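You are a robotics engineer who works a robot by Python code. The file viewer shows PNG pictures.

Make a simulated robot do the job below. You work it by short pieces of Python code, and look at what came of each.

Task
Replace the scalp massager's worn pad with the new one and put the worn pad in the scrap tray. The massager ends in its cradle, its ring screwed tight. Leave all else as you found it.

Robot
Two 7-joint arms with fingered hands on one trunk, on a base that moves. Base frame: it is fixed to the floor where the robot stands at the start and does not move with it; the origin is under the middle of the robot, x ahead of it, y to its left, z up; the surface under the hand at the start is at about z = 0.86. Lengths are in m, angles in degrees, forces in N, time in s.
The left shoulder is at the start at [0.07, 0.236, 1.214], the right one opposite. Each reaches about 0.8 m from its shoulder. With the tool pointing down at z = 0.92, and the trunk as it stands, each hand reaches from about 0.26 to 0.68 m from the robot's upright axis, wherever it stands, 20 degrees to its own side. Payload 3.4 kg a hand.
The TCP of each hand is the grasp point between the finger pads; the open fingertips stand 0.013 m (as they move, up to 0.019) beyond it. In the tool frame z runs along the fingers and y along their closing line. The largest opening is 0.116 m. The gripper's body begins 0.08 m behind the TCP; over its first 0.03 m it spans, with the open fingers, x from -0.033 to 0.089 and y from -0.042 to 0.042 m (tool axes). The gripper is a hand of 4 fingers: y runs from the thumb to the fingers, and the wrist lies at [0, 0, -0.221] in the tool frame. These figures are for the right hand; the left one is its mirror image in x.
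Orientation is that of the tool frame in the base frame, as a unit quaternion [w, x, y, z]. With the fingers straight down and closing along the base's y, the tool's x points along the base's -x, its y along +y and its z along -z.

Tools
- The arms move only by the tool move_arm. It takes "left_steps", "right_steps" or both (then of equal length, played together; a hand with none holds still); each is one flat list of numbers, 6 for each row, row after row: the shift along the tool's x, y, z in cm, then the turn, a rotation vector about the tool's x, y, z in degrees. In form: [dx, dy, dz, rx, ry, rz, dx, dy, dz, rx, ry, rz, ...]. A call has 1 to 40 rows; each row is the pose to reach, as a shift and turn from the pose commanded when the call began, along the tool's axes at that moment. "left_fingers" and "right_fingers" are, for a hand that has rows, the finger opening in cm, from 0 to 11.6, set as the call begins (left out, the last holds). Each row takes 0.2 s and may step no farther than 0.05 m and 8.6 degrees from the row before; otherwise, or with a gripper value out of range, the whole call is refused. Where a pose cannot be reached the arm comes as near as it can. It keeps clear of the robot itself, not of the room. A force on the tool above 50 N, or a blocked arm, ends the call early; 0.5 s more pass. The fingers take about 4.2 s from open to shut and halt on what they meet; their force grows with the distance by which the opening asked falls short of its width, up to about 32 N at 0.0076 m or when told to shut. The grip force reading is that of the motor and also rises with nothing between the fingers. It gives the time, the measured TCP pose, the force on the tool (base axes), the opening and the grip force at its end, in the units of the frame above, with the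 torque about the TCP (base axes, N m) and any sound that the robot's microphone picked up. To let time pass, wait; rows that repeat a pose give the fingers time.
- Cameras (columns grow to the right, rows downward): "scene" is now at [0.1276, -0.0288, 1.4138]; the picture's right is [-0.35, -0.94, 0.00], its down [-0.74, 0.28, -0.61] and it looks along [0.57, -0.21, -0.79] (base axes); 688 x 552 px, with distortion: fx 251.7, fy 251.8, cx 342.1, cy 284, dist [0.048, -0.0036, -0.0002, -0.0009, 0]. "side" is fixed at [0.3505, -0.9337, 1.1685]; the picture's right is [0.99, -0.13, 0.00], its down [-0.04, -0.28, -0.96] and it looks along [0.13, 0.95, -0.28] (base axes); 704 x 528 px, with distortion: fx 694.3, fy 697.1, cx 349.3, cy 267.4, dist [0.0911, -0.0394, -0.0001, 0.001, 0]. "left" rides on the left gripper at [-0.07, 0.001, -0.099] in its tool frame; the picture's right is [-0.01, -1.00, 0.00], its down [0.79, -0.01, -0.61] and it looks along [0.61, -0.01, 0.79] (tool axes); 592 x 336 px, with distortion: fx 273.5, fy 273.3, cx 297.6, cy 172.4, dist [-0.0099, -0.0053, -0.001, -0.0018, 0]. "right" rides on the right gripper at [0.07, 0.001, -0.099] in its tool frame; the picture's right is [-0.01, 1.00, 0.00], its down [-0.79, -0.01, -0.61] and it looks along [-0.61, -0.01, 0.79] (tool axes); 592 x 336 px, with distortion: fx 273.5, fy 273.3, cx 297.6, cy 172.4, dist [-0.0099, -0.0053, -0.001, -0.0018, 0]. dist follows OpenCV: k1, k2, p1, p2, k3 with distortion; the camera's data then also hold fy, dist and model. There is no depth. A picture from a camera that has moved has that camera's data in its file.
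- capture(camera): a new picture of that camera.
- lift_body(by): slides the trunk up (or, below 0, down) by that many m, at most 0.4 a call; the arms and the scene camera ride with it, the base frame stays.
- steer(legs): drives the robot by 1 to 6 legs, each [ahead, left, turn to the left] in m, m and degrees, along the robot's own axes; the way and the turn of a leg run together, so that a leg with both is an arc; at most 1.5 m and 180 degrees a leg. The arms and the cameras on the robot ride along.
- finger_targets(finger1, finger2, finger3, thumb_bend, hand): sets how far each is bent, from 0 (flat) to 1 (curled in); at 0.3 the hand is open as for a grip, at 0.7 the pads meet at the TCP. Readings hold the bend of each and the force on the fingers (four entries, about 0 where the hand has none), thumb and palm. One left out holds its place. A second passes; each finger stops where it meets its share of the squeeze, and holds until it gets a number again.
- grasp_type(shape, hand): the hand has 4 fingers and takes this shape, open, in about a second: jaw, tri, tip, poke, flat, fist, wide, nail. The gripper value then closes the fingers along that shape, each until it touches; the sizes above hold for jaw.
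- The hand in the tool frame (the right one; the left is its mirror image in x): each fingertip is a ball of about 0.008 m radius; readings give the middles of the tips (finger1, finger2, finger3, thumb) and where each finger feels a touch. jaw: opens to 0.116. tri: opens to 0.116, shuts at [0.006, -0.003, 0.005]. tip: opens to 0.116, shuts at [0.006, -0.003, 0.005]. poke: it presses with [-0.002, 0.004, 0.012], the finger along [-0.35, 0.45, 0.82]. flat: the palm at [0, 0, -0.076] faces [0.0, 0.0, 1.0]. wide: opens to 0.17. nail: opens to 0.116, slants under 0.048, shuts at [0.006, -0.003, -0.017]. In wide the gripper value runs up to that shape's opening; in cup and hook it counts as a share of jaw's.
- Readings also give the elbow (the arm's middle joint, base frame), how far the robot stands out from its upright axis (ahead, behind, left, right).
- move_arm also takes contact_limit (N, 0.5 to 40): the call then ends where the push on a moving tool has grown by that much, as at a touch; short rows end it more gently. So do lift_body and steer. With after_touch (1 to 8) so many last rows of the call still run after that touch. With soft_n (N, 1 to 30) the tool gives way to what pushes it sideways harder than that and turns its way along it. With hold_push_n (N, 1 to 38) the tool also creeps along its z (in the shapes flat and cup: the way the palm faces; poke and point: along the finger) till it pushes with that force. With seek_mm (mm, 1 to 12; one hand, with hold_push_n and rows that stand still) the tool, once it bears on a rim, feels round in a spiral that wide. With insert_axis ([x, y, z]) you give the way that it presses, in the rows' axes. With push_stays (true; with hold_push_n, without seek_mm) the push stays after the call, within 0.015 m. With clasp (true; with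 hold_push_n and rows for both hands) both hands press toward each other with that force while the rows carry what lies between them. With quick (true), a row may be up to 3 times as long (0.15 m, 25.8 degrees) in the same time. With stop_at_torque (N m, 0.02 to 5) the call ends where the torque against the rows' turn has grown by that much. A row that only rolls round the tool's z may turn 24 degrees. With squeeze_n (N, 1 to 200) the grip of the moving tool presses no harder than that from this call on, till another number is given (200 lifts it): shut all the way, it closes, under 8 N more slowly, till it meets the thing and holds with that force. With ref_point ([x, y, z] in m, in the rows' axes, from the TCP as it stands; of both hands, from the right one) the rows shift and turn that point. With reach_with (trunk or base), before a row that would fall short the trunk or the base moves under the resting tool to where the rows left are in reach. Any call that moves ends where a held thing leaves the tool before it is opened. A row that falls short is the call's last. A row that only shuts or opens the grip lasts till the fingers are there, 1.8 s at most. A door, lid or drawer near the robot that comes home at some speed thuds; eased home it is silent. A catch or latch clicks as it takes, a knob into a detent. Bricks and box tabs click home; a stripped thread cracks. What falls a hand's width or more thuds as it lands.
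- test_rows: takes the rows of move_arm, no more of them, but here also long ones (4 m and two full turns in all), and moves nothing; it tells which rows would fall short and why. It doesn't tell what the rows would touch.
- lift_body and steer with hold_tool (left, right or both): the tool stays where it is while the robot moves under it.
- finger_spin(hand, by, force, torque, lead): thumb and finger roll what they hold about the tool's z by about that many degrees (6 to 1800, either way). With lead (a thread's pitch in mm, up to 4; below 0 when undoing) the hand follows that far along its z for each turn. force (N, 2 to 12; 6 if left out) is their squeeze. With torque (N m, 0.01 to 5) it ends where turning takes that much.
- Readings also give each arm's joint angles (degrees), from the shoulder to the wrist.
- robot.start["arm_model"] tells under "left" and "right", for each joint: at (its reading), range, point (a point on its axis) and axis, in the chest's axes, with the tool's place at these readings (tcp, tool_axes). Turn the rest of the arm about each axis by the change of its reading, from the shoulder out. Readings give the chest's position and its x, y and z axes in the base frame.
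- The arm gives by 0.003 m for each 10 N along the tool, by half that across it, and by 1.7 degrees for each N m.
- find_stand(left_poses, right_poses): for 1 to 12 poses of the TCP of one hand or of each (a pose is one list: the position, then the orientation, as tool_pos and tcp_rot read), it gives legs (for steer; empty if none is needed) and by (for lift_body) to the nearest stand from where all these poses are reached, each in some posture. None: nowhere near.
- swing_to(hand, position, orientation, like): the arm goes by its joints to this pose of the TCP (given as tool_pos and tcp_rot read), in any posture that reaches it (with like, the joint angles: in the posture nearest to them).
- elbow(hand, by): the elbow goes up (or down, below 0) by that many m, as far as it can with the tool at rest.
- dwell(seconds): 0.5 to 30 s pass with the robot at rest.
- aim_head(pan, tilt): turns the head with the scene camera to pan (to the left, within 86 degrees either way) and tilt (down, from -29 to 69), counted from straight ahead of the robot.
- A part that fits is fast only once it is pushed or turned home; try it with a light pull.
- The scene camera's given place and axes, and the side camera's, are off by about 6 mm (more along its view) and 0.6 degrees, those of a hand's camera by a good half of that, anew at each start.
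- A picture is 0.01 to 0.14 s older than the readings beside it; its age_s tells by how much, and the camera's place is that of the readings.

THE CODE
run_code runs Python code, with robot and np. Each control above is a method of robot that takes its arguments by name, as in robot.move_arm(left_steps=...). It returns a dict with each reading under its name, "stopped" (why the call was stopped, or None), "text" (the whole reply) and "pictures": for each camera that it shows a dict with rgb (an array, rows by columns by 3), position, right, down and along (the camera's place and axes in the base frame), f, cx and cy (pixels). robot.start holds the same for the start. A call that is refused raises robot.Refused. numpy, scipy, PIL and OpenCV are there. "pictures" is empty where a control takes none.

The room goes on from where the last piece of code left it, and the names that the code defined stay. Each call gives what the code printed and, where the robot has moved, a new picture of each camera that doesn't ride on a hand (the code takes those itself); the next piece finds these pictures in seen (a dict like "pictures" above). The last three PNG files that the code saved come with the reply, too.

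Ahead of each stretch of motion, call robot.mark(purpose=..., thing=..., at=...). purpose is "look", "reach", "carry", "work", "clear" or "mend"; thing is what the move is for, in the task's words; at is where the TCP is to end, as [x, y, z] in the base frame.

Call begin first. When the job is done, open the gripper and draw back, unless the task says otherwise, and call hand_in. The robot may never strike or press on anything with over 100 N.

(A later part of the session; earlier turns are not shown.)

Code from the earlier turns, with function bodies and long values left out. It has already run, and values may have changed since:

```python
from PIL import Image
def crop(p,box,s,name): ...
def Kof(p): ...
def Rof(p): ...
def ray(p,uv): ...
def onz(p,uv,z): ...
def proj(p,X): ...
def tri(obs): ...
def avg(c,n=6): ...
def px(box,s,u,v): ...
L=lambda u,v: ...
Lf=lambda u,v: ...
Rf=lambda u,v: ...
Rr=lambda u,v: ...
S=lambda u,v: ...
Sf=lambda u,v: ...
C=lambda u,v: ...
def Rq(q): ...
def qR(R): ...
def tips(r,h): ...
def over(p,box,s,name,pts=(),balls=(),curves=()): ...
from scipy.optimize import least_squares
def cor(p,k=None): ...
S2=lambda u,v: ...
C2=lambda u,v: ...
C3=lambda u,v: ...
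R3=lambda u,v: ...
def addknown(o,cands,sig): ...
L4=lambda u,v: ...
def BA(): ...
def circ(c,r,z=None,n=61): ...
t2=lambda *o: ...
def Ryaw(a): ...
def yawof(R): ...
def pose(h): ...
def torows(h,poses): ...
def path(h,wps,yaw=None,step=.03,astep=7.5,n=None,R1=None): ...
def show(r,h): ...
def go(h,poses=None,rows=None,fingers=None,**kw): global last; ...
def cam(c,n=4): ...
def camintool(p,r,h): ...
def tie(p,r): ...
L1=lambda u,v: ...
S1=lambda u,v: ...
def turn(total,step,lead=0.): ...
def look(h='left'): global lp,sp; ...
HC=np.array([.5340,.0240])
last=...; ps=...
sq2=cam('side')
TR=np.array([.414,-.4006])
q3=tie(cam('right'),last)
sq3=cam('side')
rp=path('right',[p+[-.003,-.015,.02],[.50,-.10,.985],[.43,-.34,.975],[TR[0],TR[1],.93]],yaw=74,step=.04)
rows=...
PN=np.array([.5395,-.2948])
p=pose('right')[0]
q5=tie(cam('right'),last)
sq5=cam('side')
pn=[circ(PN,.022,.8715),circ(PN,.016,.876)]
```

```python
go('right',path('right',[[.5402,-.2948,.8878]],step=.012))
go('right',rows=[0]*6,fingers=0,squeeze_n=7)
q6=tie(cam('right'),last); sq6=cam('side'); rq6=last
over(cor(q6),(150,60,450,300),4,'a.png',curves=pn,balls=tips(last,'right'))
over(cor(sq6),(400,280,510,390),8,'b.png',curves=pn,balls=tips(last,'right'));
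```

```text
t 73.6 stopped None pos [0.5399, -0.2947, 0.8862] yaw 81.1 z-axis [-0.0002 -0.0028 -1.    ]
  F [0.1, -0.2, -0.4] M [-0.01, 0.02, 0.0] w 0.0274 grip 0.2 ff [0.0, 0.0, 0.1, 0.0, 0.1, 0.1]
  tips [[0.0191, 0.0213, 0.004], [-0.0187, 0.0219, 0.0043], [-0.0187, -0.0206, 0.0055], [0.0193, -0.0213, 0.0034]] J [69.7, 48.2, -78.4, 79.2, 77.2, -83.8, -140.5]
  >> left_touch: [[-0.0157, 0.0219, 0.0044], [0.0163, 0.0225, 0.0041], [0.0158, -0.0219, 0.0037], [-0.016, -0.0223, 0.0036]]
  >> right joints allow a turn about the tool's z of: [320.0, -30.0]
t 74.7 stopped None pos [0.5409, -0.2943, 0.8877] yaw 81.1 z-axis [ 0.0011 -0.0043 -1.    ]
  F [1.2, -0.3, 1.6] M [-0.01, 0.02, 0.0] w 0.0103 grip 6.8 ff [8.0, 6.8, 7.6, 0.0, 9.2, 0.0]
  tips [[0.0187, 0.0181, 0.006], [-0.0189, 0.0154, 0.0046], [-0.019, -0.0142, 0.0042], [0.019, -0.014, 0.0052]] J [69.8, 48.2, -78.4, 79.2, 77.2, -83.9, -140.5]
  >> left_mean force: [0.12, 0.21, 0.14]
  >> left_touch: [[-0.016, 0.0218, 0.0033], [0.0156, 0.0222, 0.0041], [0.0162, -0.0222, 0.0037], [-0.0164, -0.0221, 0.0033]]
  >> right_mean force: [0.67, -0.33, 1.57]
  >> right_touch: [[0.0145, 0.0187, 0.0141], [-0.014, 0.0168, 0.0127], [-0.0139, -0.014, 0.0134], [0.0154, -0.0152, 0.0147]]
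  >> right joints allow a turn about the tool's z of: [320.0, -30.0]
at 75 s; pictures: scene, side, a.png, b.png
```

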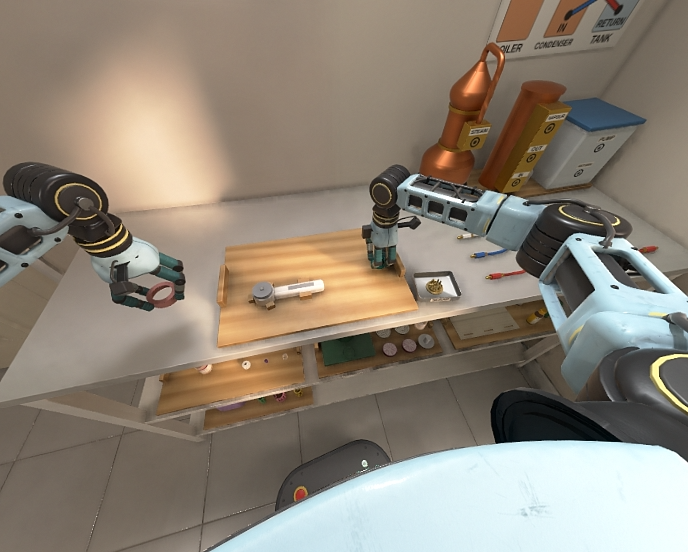

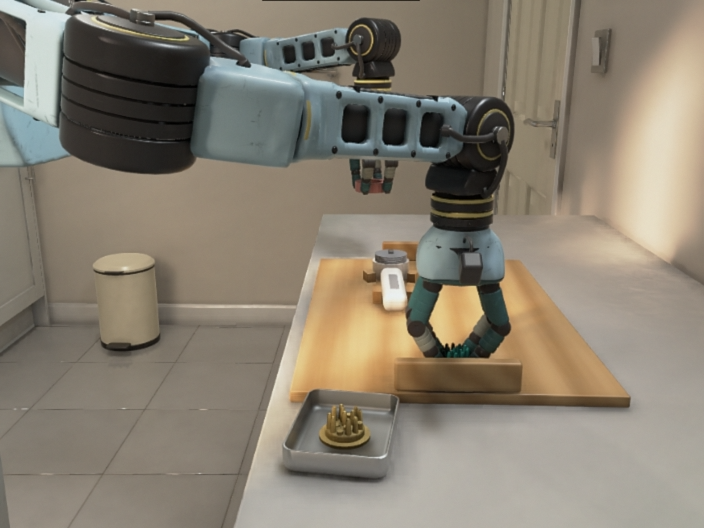

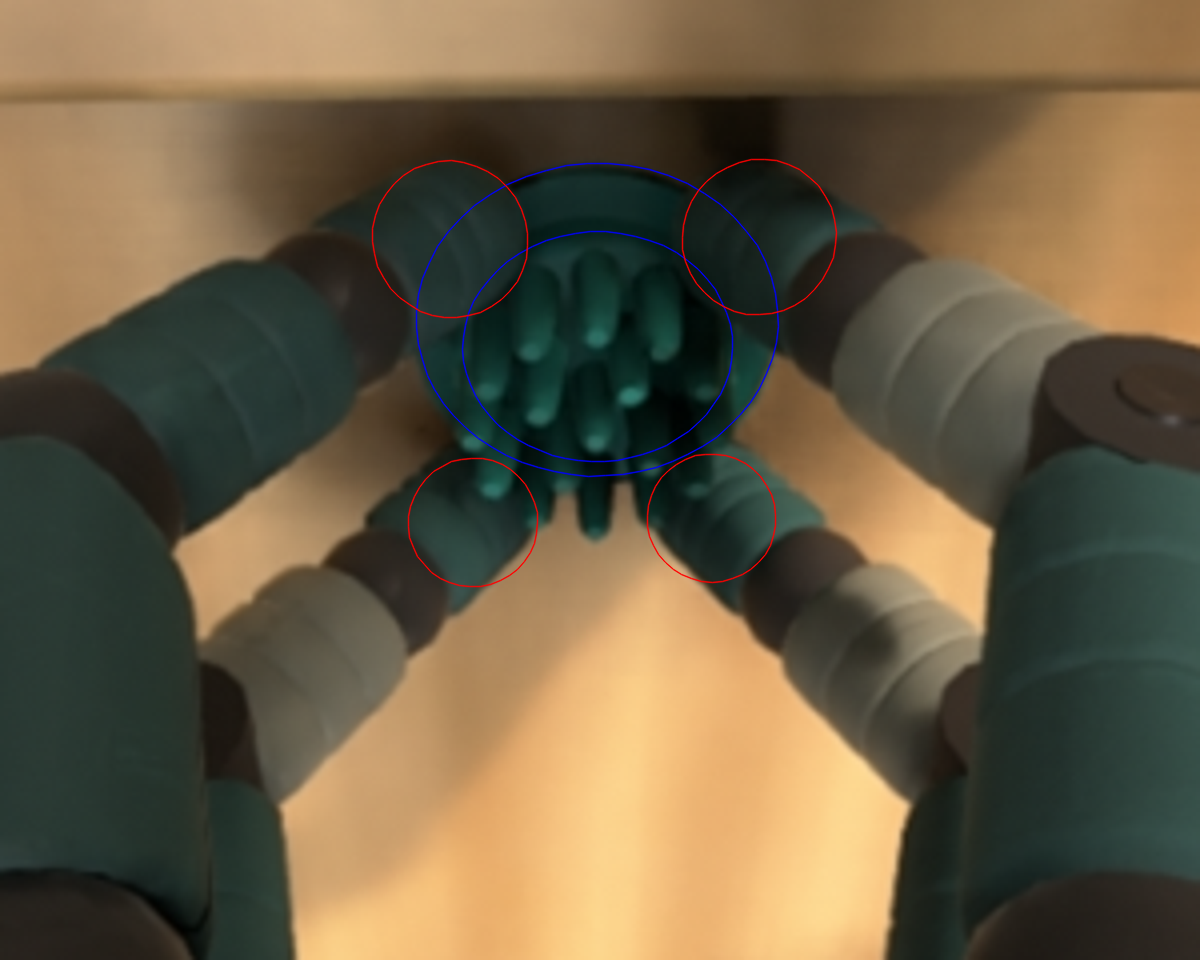

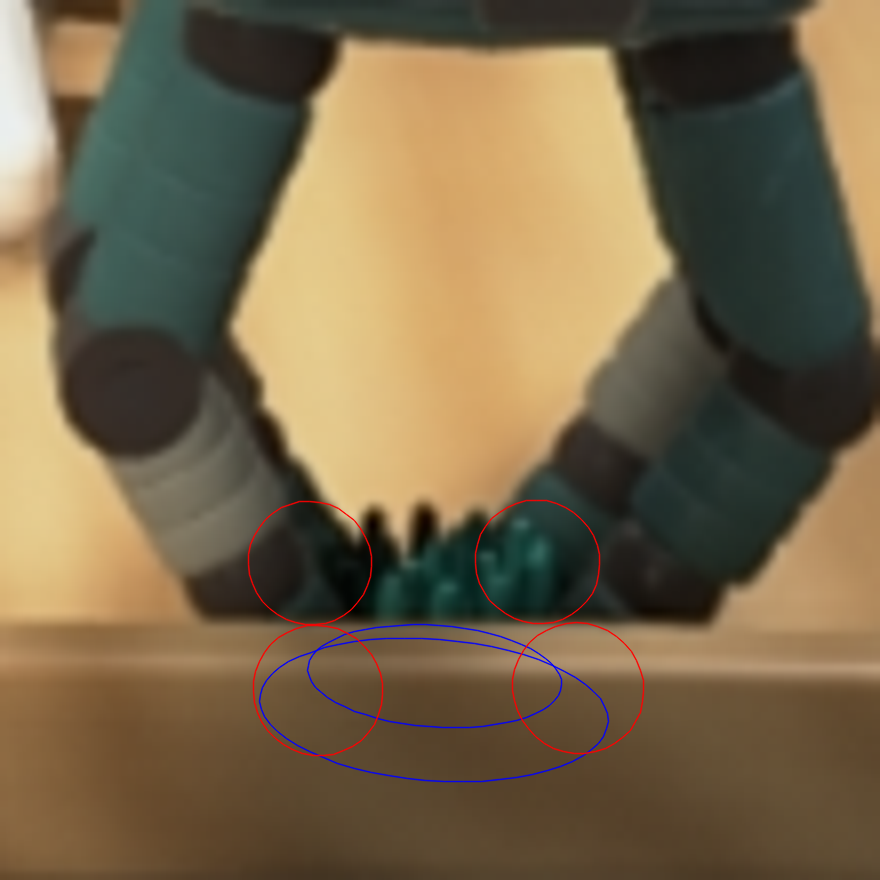

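```python
robot.mark(purpose='mend',thing='the new pad',at=[.5400,-.2946,.8905])
go('right',rows=[0]*6+[0,.07,-.3,0,0,0],fingers=2.2)
go('right',rows=[0]*6,fingers=0,squeeze_n=8)
q6=tie(cam('right'),last); sq6=cam('side'); rq6=last
over(cor(q6),(150,60,450,300),4,'a.png',curves=pn,balls=tips(last,'right'));
```

```text
t 76.1 stopped None pos [0.5407, -0.2936, 0.8902] yaw 81.1 z-axis [-0.0002 -0.0028 -1.    ]
  F [0.6, -0.2, -1.0] M [0.0, 0.03, 0.0] w 0.0241 grip 0.1 ff [0.0, 0.0, 0.0, 0.0, 0.1, 0.1]
  tips [[0.0187, 0.019, 0.0043], [-0.0187, 0.0185, 0.0044], [-0.0196, -0.0201, 0.0048], [0.0179, -0.0194, 0.0051]] J [69.9, 48.4, -78.3, 79.8, 77.2, -84.2, -140.3]
  >> left_touch: [[-0.0156, 0.0217, 0.0041], [0.0161, 0.022, 0.0048], [0.0156, -0.0224, 0.0041], [-0.0158, -0.0218, 0.0046]]
  >> right joints allow a turn about the tool's z of: [320.0, -30.0]
t 77.6 stopped None pos [0.541, -0.2935, 0.8901] yaw 81.1 z-axis [-0.0002 -0.0028 -1.    ]
  F [0.3, 0.1, -1.0] M [0.03, -0.01, 0.05] w 0.012 grip 6.1 ff [6.1, 3.3, 6.4, 0.1, 2.6, 0.0]
  tips [[0.0192, 0.0123, 0.0032], [-0.0189, 0.0112, 0.0031], [-0.0192, -0.0117, 0.0043], [0.019, -0.0117, 0.0041]] J [69.9, 48.3, -78.3, 79.6, 77.3, -84.2, -140.3]
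  >> left_mean force: [0.04, -0.07, 0.01]
  >> left_touch: [[-0.0163, 0.022, 0.004], [0.0166, 0.0219, 0.0037], [0.016, -0.0217, 0.0039], [-0.0163, -0.0217, 0.004]]
  >> right_mean force: [0.14, -0.12, 0.17]
  >> right_touch: [[0.0139, 0.0078, 0.0043], [-0.014, 0.0085, 0.0025], [-0.0141, -0.0086, 0.0033], [0.0142, -0.0088, 0.004]]
  >> right joints allow a turn about the tool's z of: [320.0, -30.0]
at 78 s; pictures: scene, side, a.png
```

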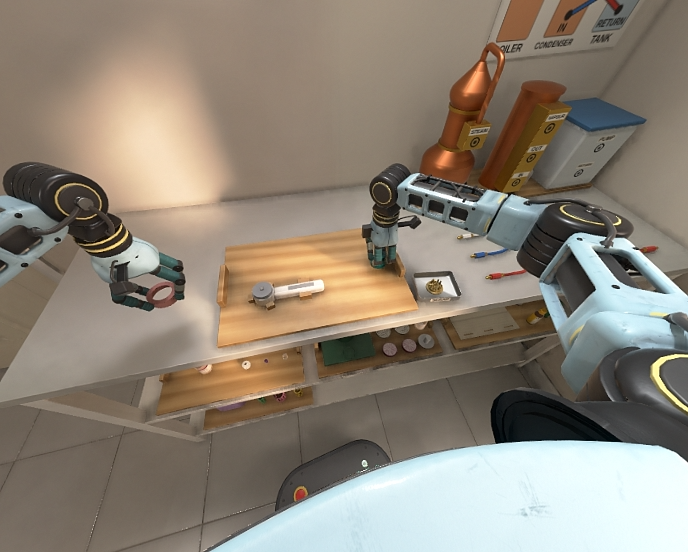

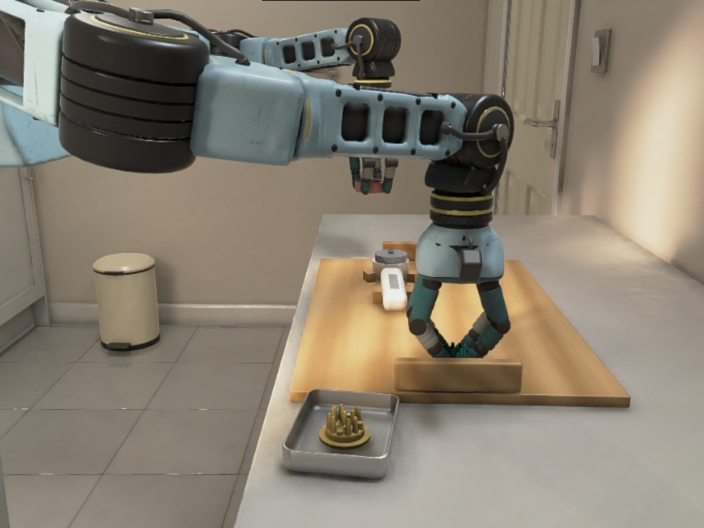

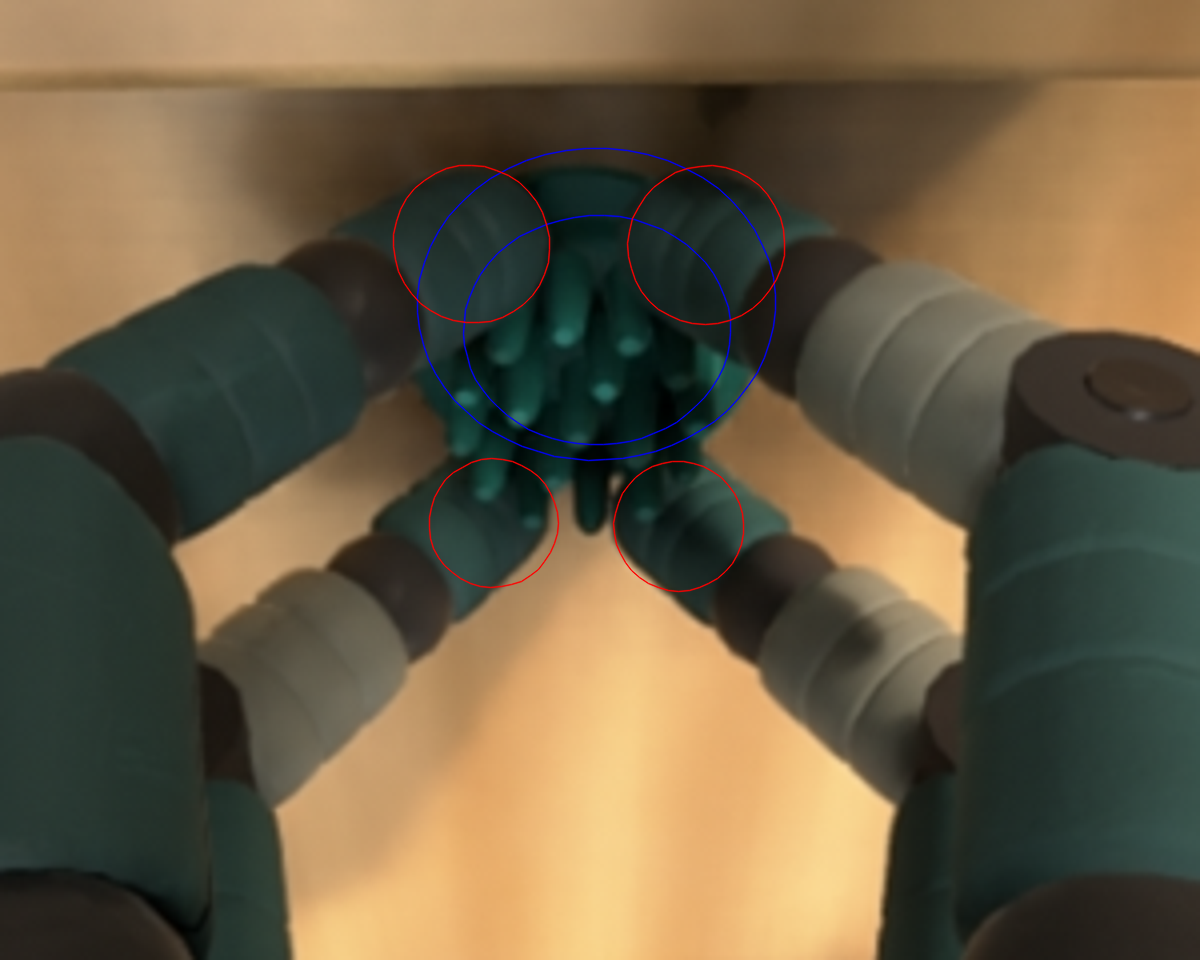

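```python
l5=tie(cam('left',8),last)
u=proj(cor(l5),[.534,.024,.909])[0]; print(u)
over(cor(l5),(0,0,592,336),2,'a.png')
b=(max(0,int(u[0])-50),int(u[1])-45,max(0,int(u[0])-50)+110,int(u[1])+45)
over(cor(l5),b,9,'b.png')
over(cor(q3),(150,20,450,260),4,'c.png');
```

```text
[11.7864 64.8658]
at 78 s; pictures: a.png, b.png, c.png
```

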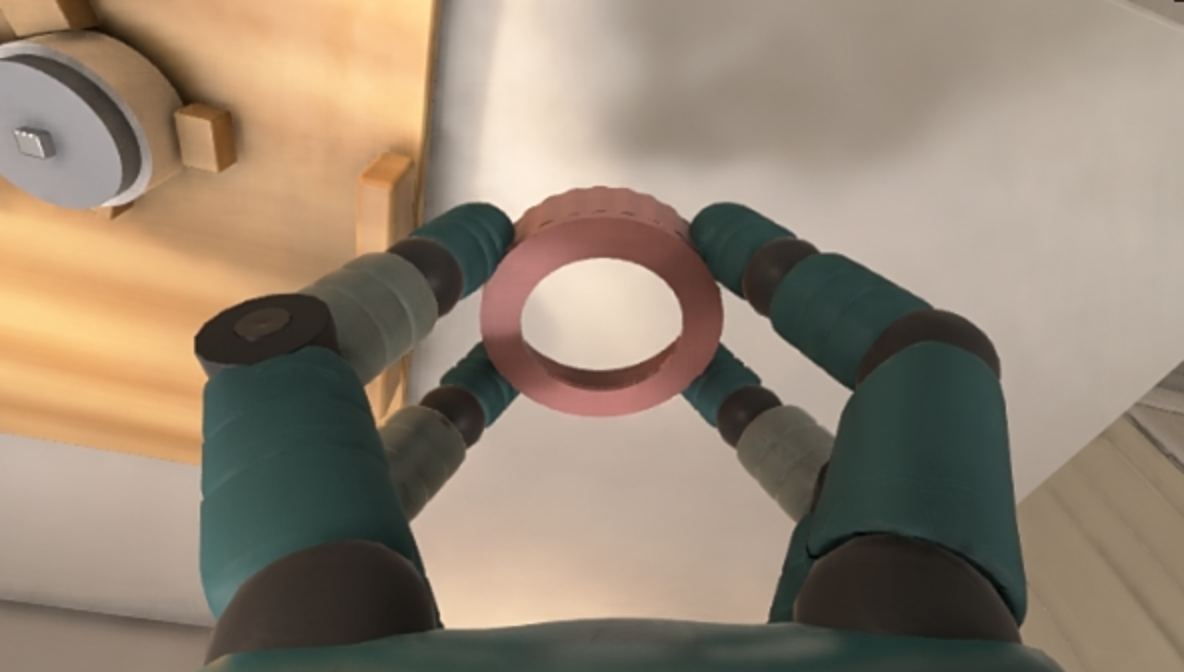

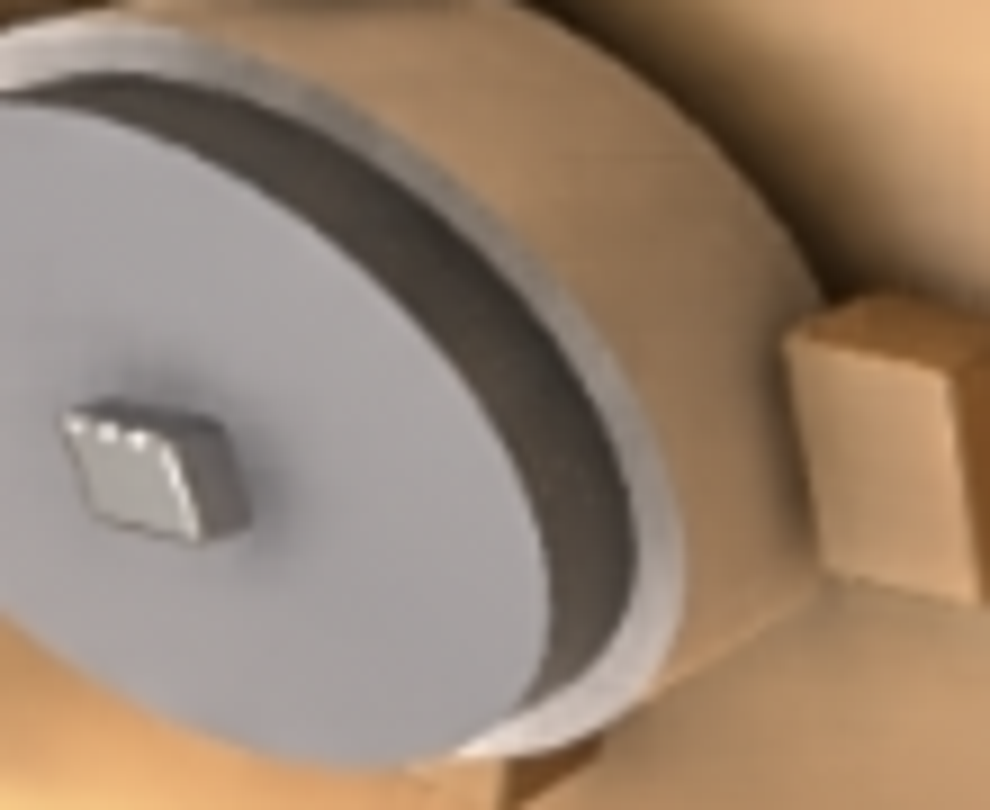

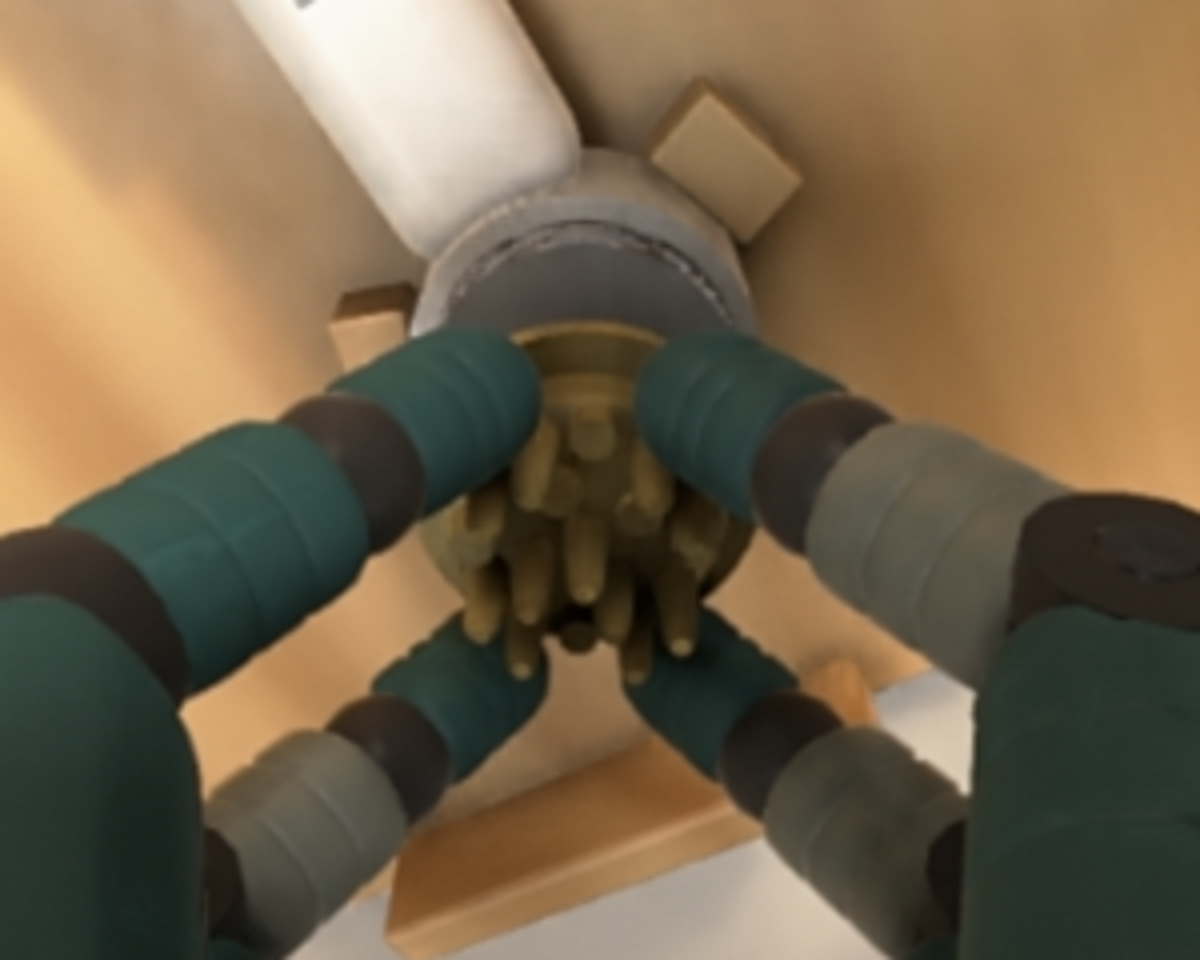

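```python
robot.mark(purpose='carry',thing='the new pad',at=[.534,.0242,.9305])
p=pose('right')[0]
rp=path('right',[p+[0,.001,.02],p+[0,.04,.062],[.535,-.05,.965],[.534,.0242,.945]],yaw=105,step=.035)
t=robot.test_rows(right_steps=torows('right',rp))['text']; print(t)
go('right',rp)
def lookR():
    global q7,sq7,l7,c7
    q7=tie(cam('right'),last); sq7=cam('side'); l7=tie(cam('left'),last); c7=cam('scene')
    over(cor(q7),(150,20,450,260),4,'a.png',curves=[circ(HC,.023,.909)])
    over(cor(sq7),(355,210,430,285),12,'b.png',curves=[circ(HC,.023,.909)])
    over(cor(l7),(0,0,130,130),7,'c.png')
lookR()
```

```text
every row is in reach
right fingertips at the last pose, as now bent (base frame): [[0.527, 0.003, 0.941], [0.518, 0.04, 0.942], [0.54, 0.045, 0.941], [0.55, 0.009, 0.941]]
t 81.6 stopped None pos [0.5324, 0.0246, 0.9457] yaw 104.9 z-axis [-0.0028 -0.0004 -1.    ]
  F [0.9, 0.2, -0.4] M [0.01, -0.01, -0.02] w 0.0136 grip 5.3 ff [6.5, 5.5, 7.4, 0.1, 5.5, 0.1]
  tips [[0.0192, 0.0123, 0.0032], [-0.0189, 0.012, 0.0039], [-0.0192, -0.0117, 0.0043], [0.0181, -0.0121, 0.0034]] J [78.5, 1.4, -80.1, 59.3, 75.2, -92.1, -138.3]
  >> left_touch: [[-0.016, 0.0225, 0.0034], [0.0157, 0.0214, 0.0037], [0.0156, -0.0218, 0.0043], [-0.0162, -0.022, 0.0039]]
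  >> right_touch: [[0.0141, 0.0085, 0.0038], [-0.0135, 0.0084, 0.0042], [-0.0141, -0.0088, 0.0037], [0.0139, -0.009, 0.0034]]
  >> right joints allow a turn about the tool's z of: [320.0, -30.0]
at 82 s; pictures: scene, side, a.png, b.png, c.png
```

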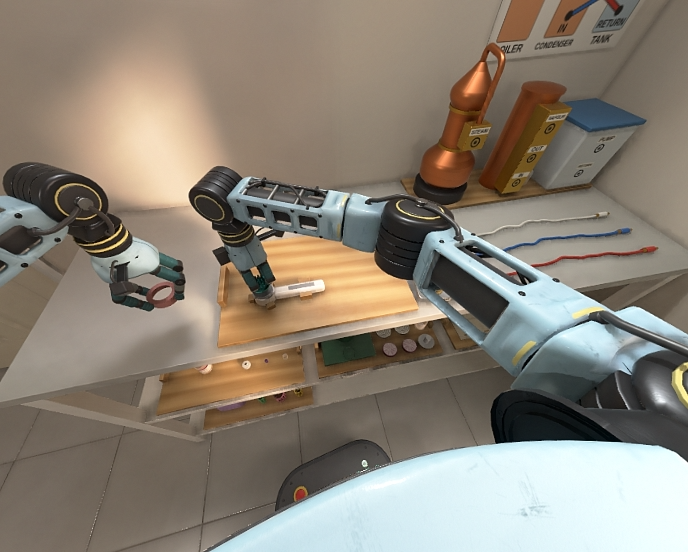

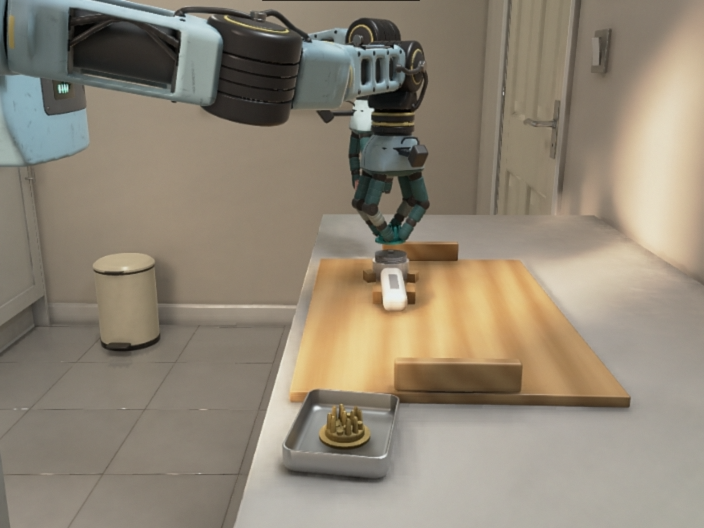

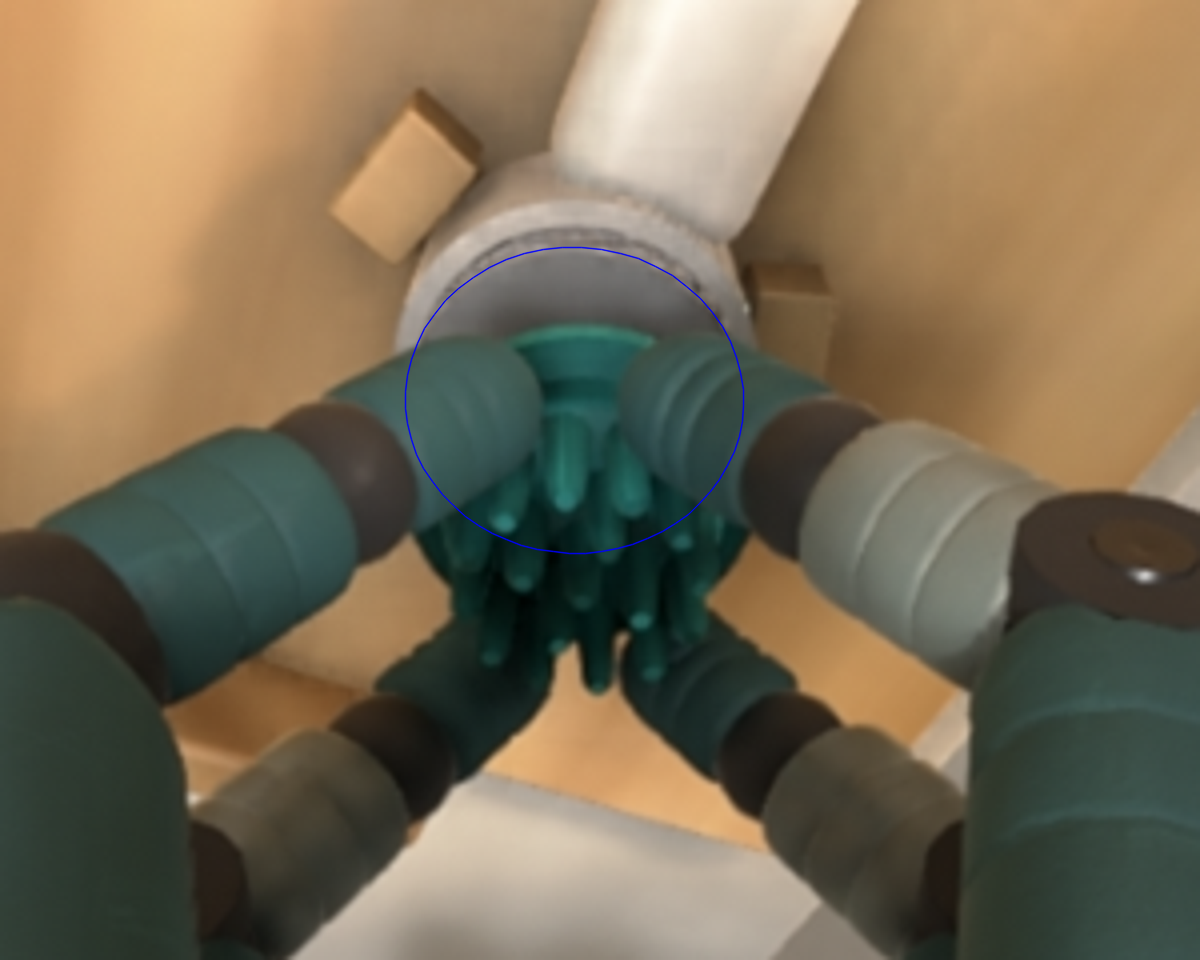

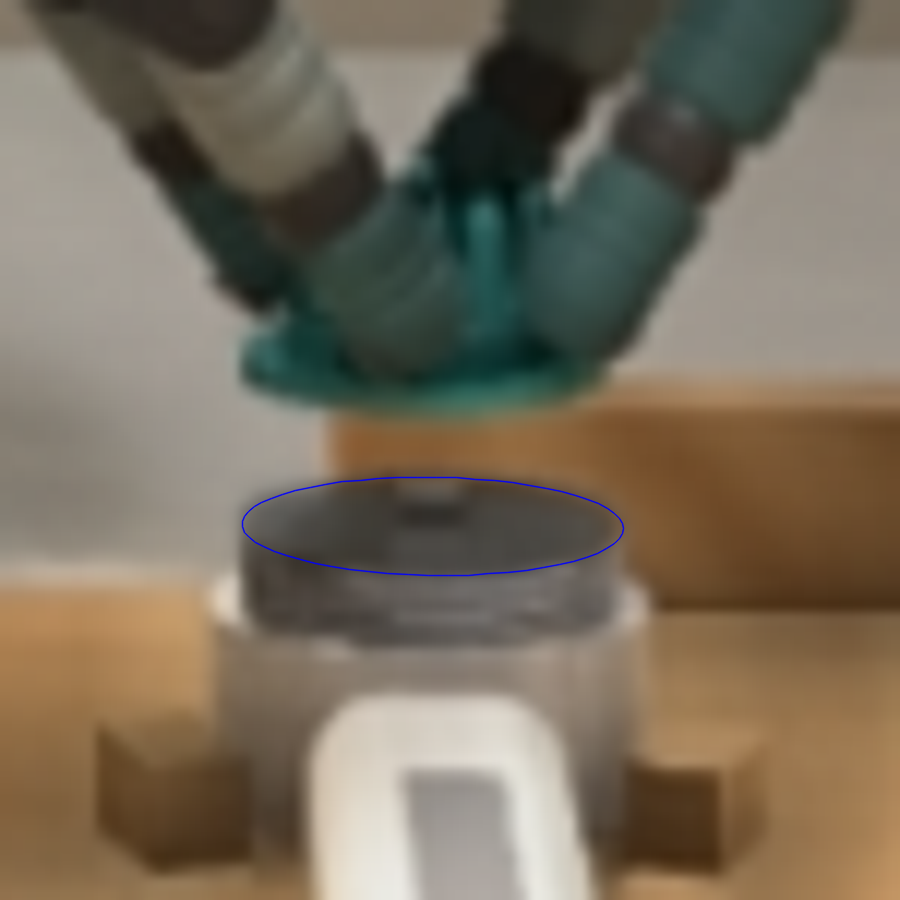

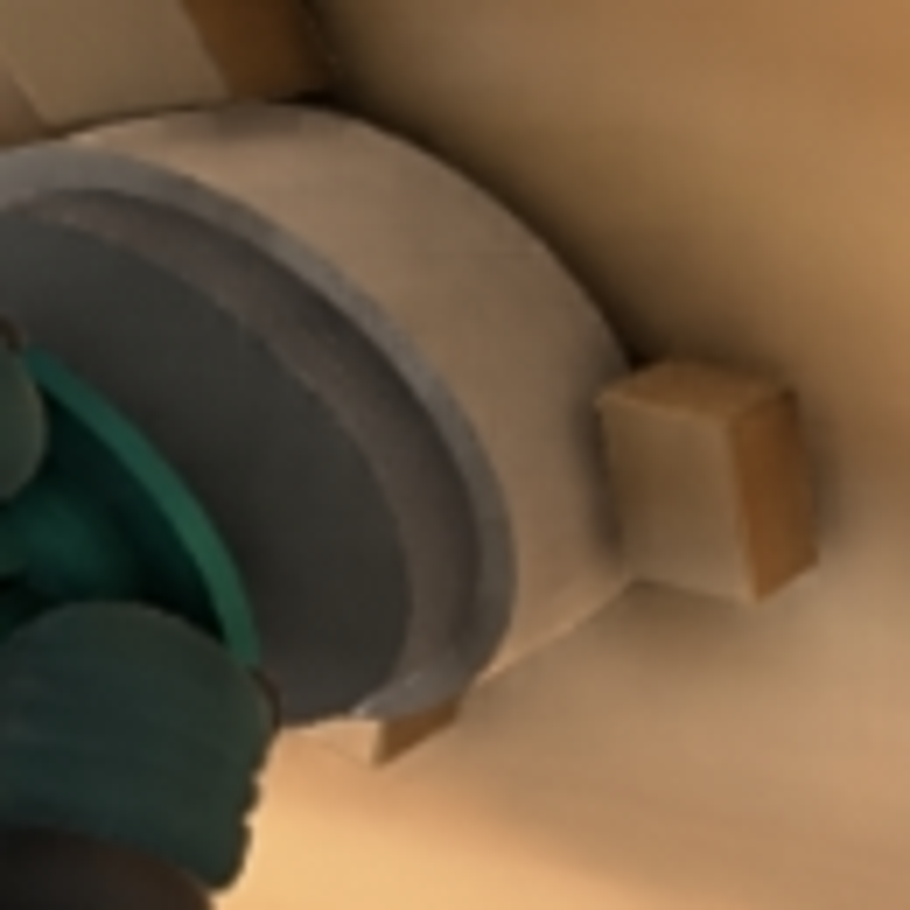

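```python
def fitc(obs,x0,free,r):
    # obs: (pic, uv, dz) points on circle of radius r at height z+dz
    def res(v):
        x=np.array(x0,float); x[free]=v; out=[]
        for p,uv,dz in obs:
            c=proj(p,circ(x,r,x[2]+dz,n=1500)); out.append(np.min(np.linalg.norm(c-uv,axis=1)))
        return out
    s=least_squares(res,np.array(x0,float)[free],x_scale=.001,diff_step=1e-4); x=np.array(x0,float); x[free]=s.x; return x,np.round(s.fun,1)
Q=cor(q7);SS=cor(sq7);LL=cor(l7)
qq=lambda u,v,dz=0:(Q,px((150,20),4,u,v),dz); ss=lambda u,v,dz=0:(SS,px((355,210),12,u,v),dz); ll=lambda u,v,dz=0:(LL,px((0,0),7,u,v),dz)
print('neck R',fitc([qq(575,248),qq(470,283),qq(680,283),ss(240,522),ss(622,527),ss(430,573),ss(430,475)],[.534,.024,.909],[0,1,2],.023))
print('pad R',fitc([qq(585,324),qq(515,341),qq(655,341),qq(415,540,.003),qq(748,538,.003),qq(448,594,.003),qq(716,592,.003),ss(241,372),ss(430,420),ss(611,375)],[.533,.0246,.924],[0,1,2],.022))
print('neck L',fitc([ll(100,232),ll(250,330),ll(370,460),ll(411,600),ll(380,692)],[.534,.024,.909],[0,1],.023))
for z in (.923,.924,.925,.926,.927): print('pad L',fitc([ll(45,348),ll(120,405),ll(200,500),ll(245,590),ll(260,660)],[.534,.024,z],[0,1],.022))
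```

```text
neck R (array([0.5338, 0.0242, 0.9091]), array([0.3, 0.2, 0.1, 0. , 0.1, 0.1, 0. ]))
pad R (array([0.5326, 0.0258, 0.9262]), array([0.6, 0.9, 0.2, 0.9, 0.9, 0.1, 0.1, 0.1, 0.6, 0.9]))
neck L (array([0.5347, 0.0289, 0.909 ]), array([0.1, 0.4, 0.5, 0.2, 0.1]))
pad L (array([0.5344, 0.0264, 0.923 ]), array([0.2, 0.3, 0.1, 0.2, 0.1]))
pad L (array([0.5341, 0.0273, 0.924 ]), array([0.2, 0.3, 0.1, 0.2, 0. ]))
pad L (array([0.5337, 0.0283, 0.925 ]), array([0.2, 0.3, 0.1, 0.2, 0. ]))
pad L (array([0.5332, 0.0292, 0.926 ]), array([0.3, 0.3, 0.1, 0.2, 0.1]))
pad L (array([0.5328, 0.03  , 0.927 ]), array([0.3, 0.3, 0.1, 0.2, 0. ]))
at 82 s; pictures: none, as the robot has not moved
```

```python
p,R=pose('right'); d=np.array([.0013,-.001,0])
pp=[(p+d*min(1,(i+1)/2)-[0,0,z/1000],R) for i,z in enumerate((3,6,9,11,13,14.5,16,17.2,18.4,19.6,20.8))]
go('right',pp,contact_limit=2.5)
lookR()
```

```text
t 83.8 stopped stopped in row 9 (right hand): the force on the tool changed by as much as was asked; the commanded pose now lies on the row's line, as far along as the tool got pos [0.5354, 0.0224, 0.9313] yaw 104.9 z-axis [-0.0028 -0.0004 -1.    ]
  F [-0.3, 0.9, 0.4] M [0.02, -0.02, -0.02] w 0.0126 grip 7.0 ff [8.2, 6.7, 8.4, 0.0, 5.3, 0.1]
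  tips [[0.0193, 0.0105, 0.003], [-0.0191, 0.0102, 0.0045], [-0.0192, -0.0117, 0.0043], [0.0181, -0.0121, 0.0034]] J [77.0, 1.3, -80.5, 58.2, 74.2, -90.8, -139.2]
  >> left_touch: [[-0.0162, 0.0216, 0.0042], [0.0157, 0.0219, 0.0037], [0.0161, -0.0217, 0.0038], [-0.0163, -0.0231, 0.0044]]
  >> right_touch: [[0.0146, 0.0083, 0.0044], [-0.0147, 0.0082, 0.0042], [-0.0141, -0.0091, 0.0037], [0.0139, -0.0095, 0.0044]]
  >> right joints allow a turn about the tool's z of: [320.0, -30.0]
  >> stopped in row 9 (right hand): the force on the tool changed by as much as was asked; the commanded pose now lies on the row's line, as far along as the tool got
at 84 s; pictures: scene, side, a.png, b.png, c.png
```

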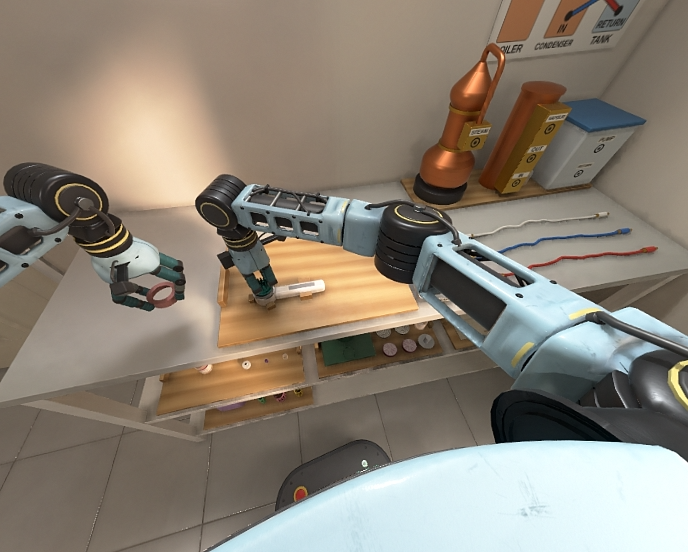

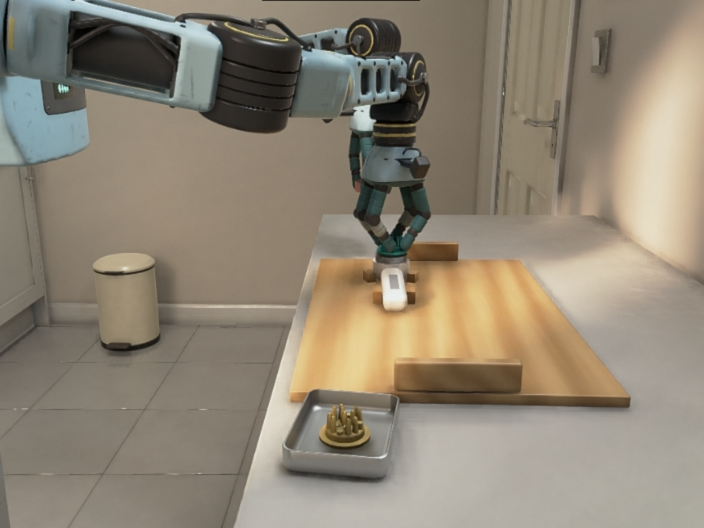

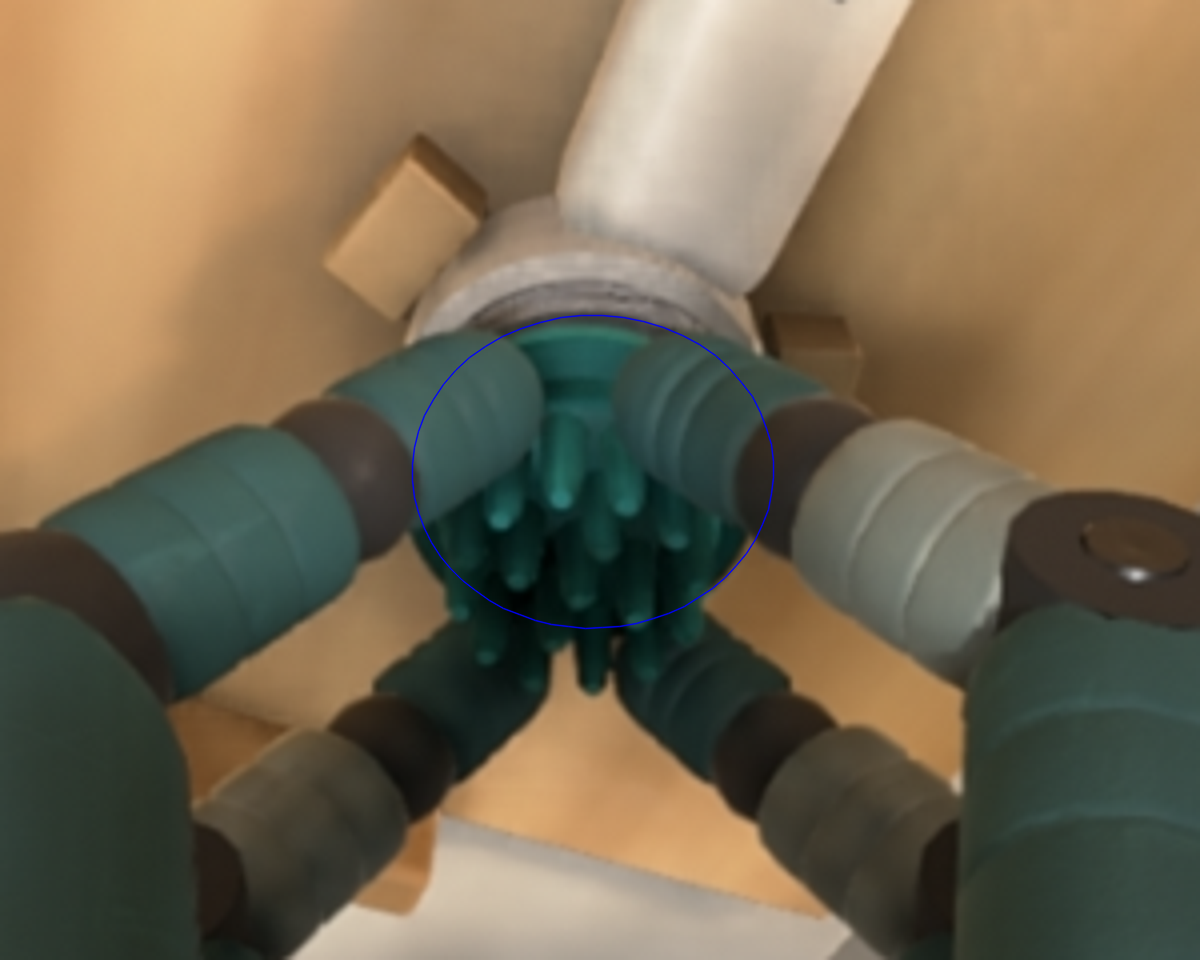

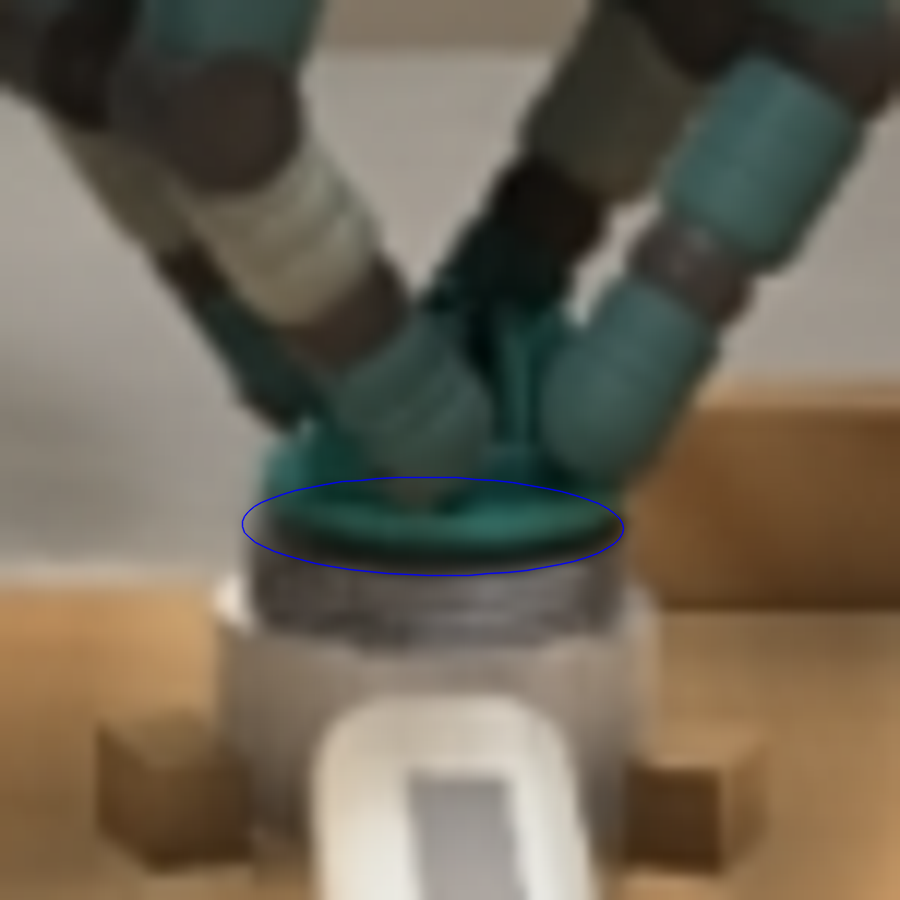

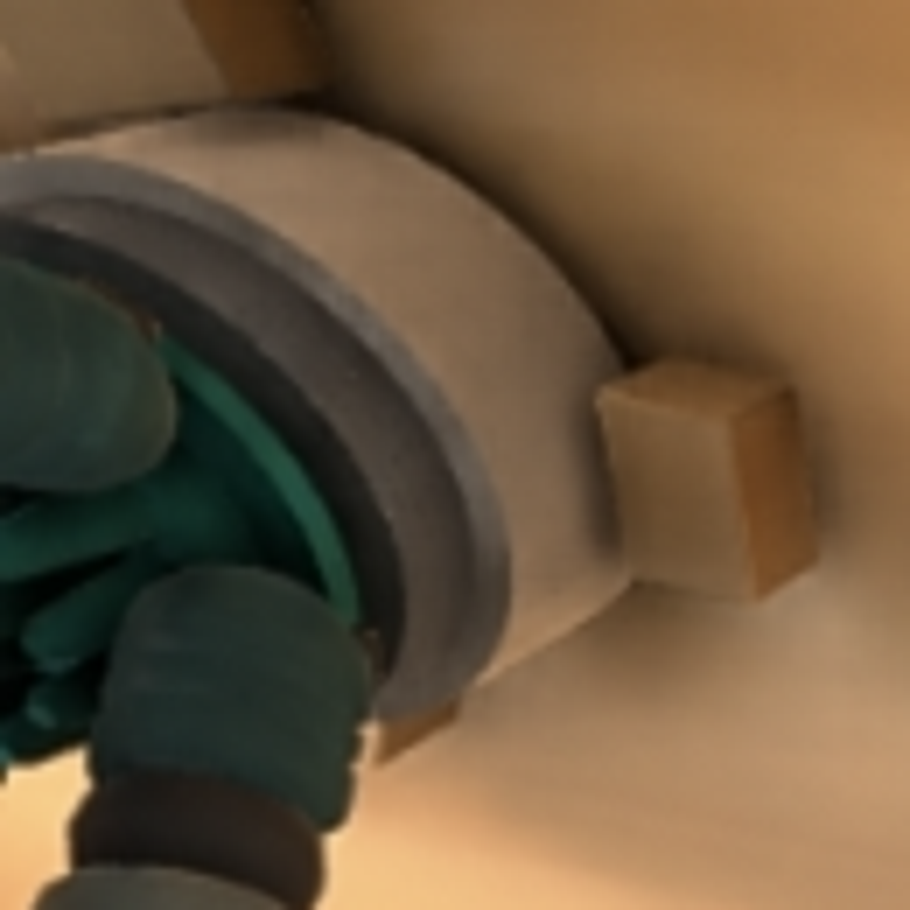

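```python
Q=cor(q7);SS=cor(sq7);LL=cor(l7)
print('neck L',fitc([ll(100,244),ll(250,342),ll(360,465),ll(406,600),ll(384,682)],[.534,.024,.909],[0,1],.023))
for z in (.911,.912,.913): print('pad L',fitc([ll(165,337),ll(240,395),ll(300,470),ll(340,540),ll(360,610)],[.534,.024,z],[0,1],.022))
for z in (.911,.912,.913): print('pad R',fitc([qq(580,324),qq(522,337),qq(645,338),qq(412,540,.003),qq(745,538,.003),qq(442,590,.003),qq(712,592,.003)],[.533,.0246,z],[0,1],.022))
print('neck R',fitc([qq(585,307),qq(505,324),qq(665,322)],[.534,.024,.909],[0,1],.023))
print('shoulder R',fitc([qq(585,253),qq(480,278),qq(690,278),qq(415,335),qq(755,345)],[.534,.024,.900],[0,1],.0265))
over(Q,(240,60,350,130),11,'a.png')
s8=cam('side',12)
a=over(cor(s8),(368,235,414,272),16,None); b=over(cor(sq2),(368,235,414,272),16,None)
Image.fromarray(np.hstack([a,b])).save('b.png')
```

```text
neck L (array([0.5355, 0.028 , 0.909 ]), array([0.1, 0.3, 0.2, 0. , 0.2]))
pad L (array([0.5369, 0.0258, 0.911 ]), array([0.3, 0.3, 0.1, 0. , 0.1]))
pad L (array([0.5366, 0.0267, 0.912 ]), array([0.2, 0.4, 0.1, 0.1, 0. ]))
pad L (array([0.5362, 0.0275, 0.913 ]), array([0.2, 0.4, 0.1, 0. , 0. ]))
pad R (array([0.5359, 0.024 , 0.911 ]), array([0.6, 0.6, 0.1, 0.5, 0.6, 0.4, 0.2]))
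pad R (array([0.536 , 0.0236, 0.912 ]), array([0.5, 0.8, 0.1, 0.9, 1. , 0.1, 0.2]))
pad R (array([0.5361, 0.023 , 0.913 ]), array([0.3, 1. , 0.4, 1.3, 1.4, 0.5, 0.7]))
neck R (array([0.5349, 0.0232, 0.909 ]), array([0.1, 0. , 0.1]))
shoulder R (array([0.5353, 0.0238, 0.9   ]), array([0.1, 0.1, 0.6, 0.2, 0.5]))
at 84 s; pictures: a.png, b.png
```

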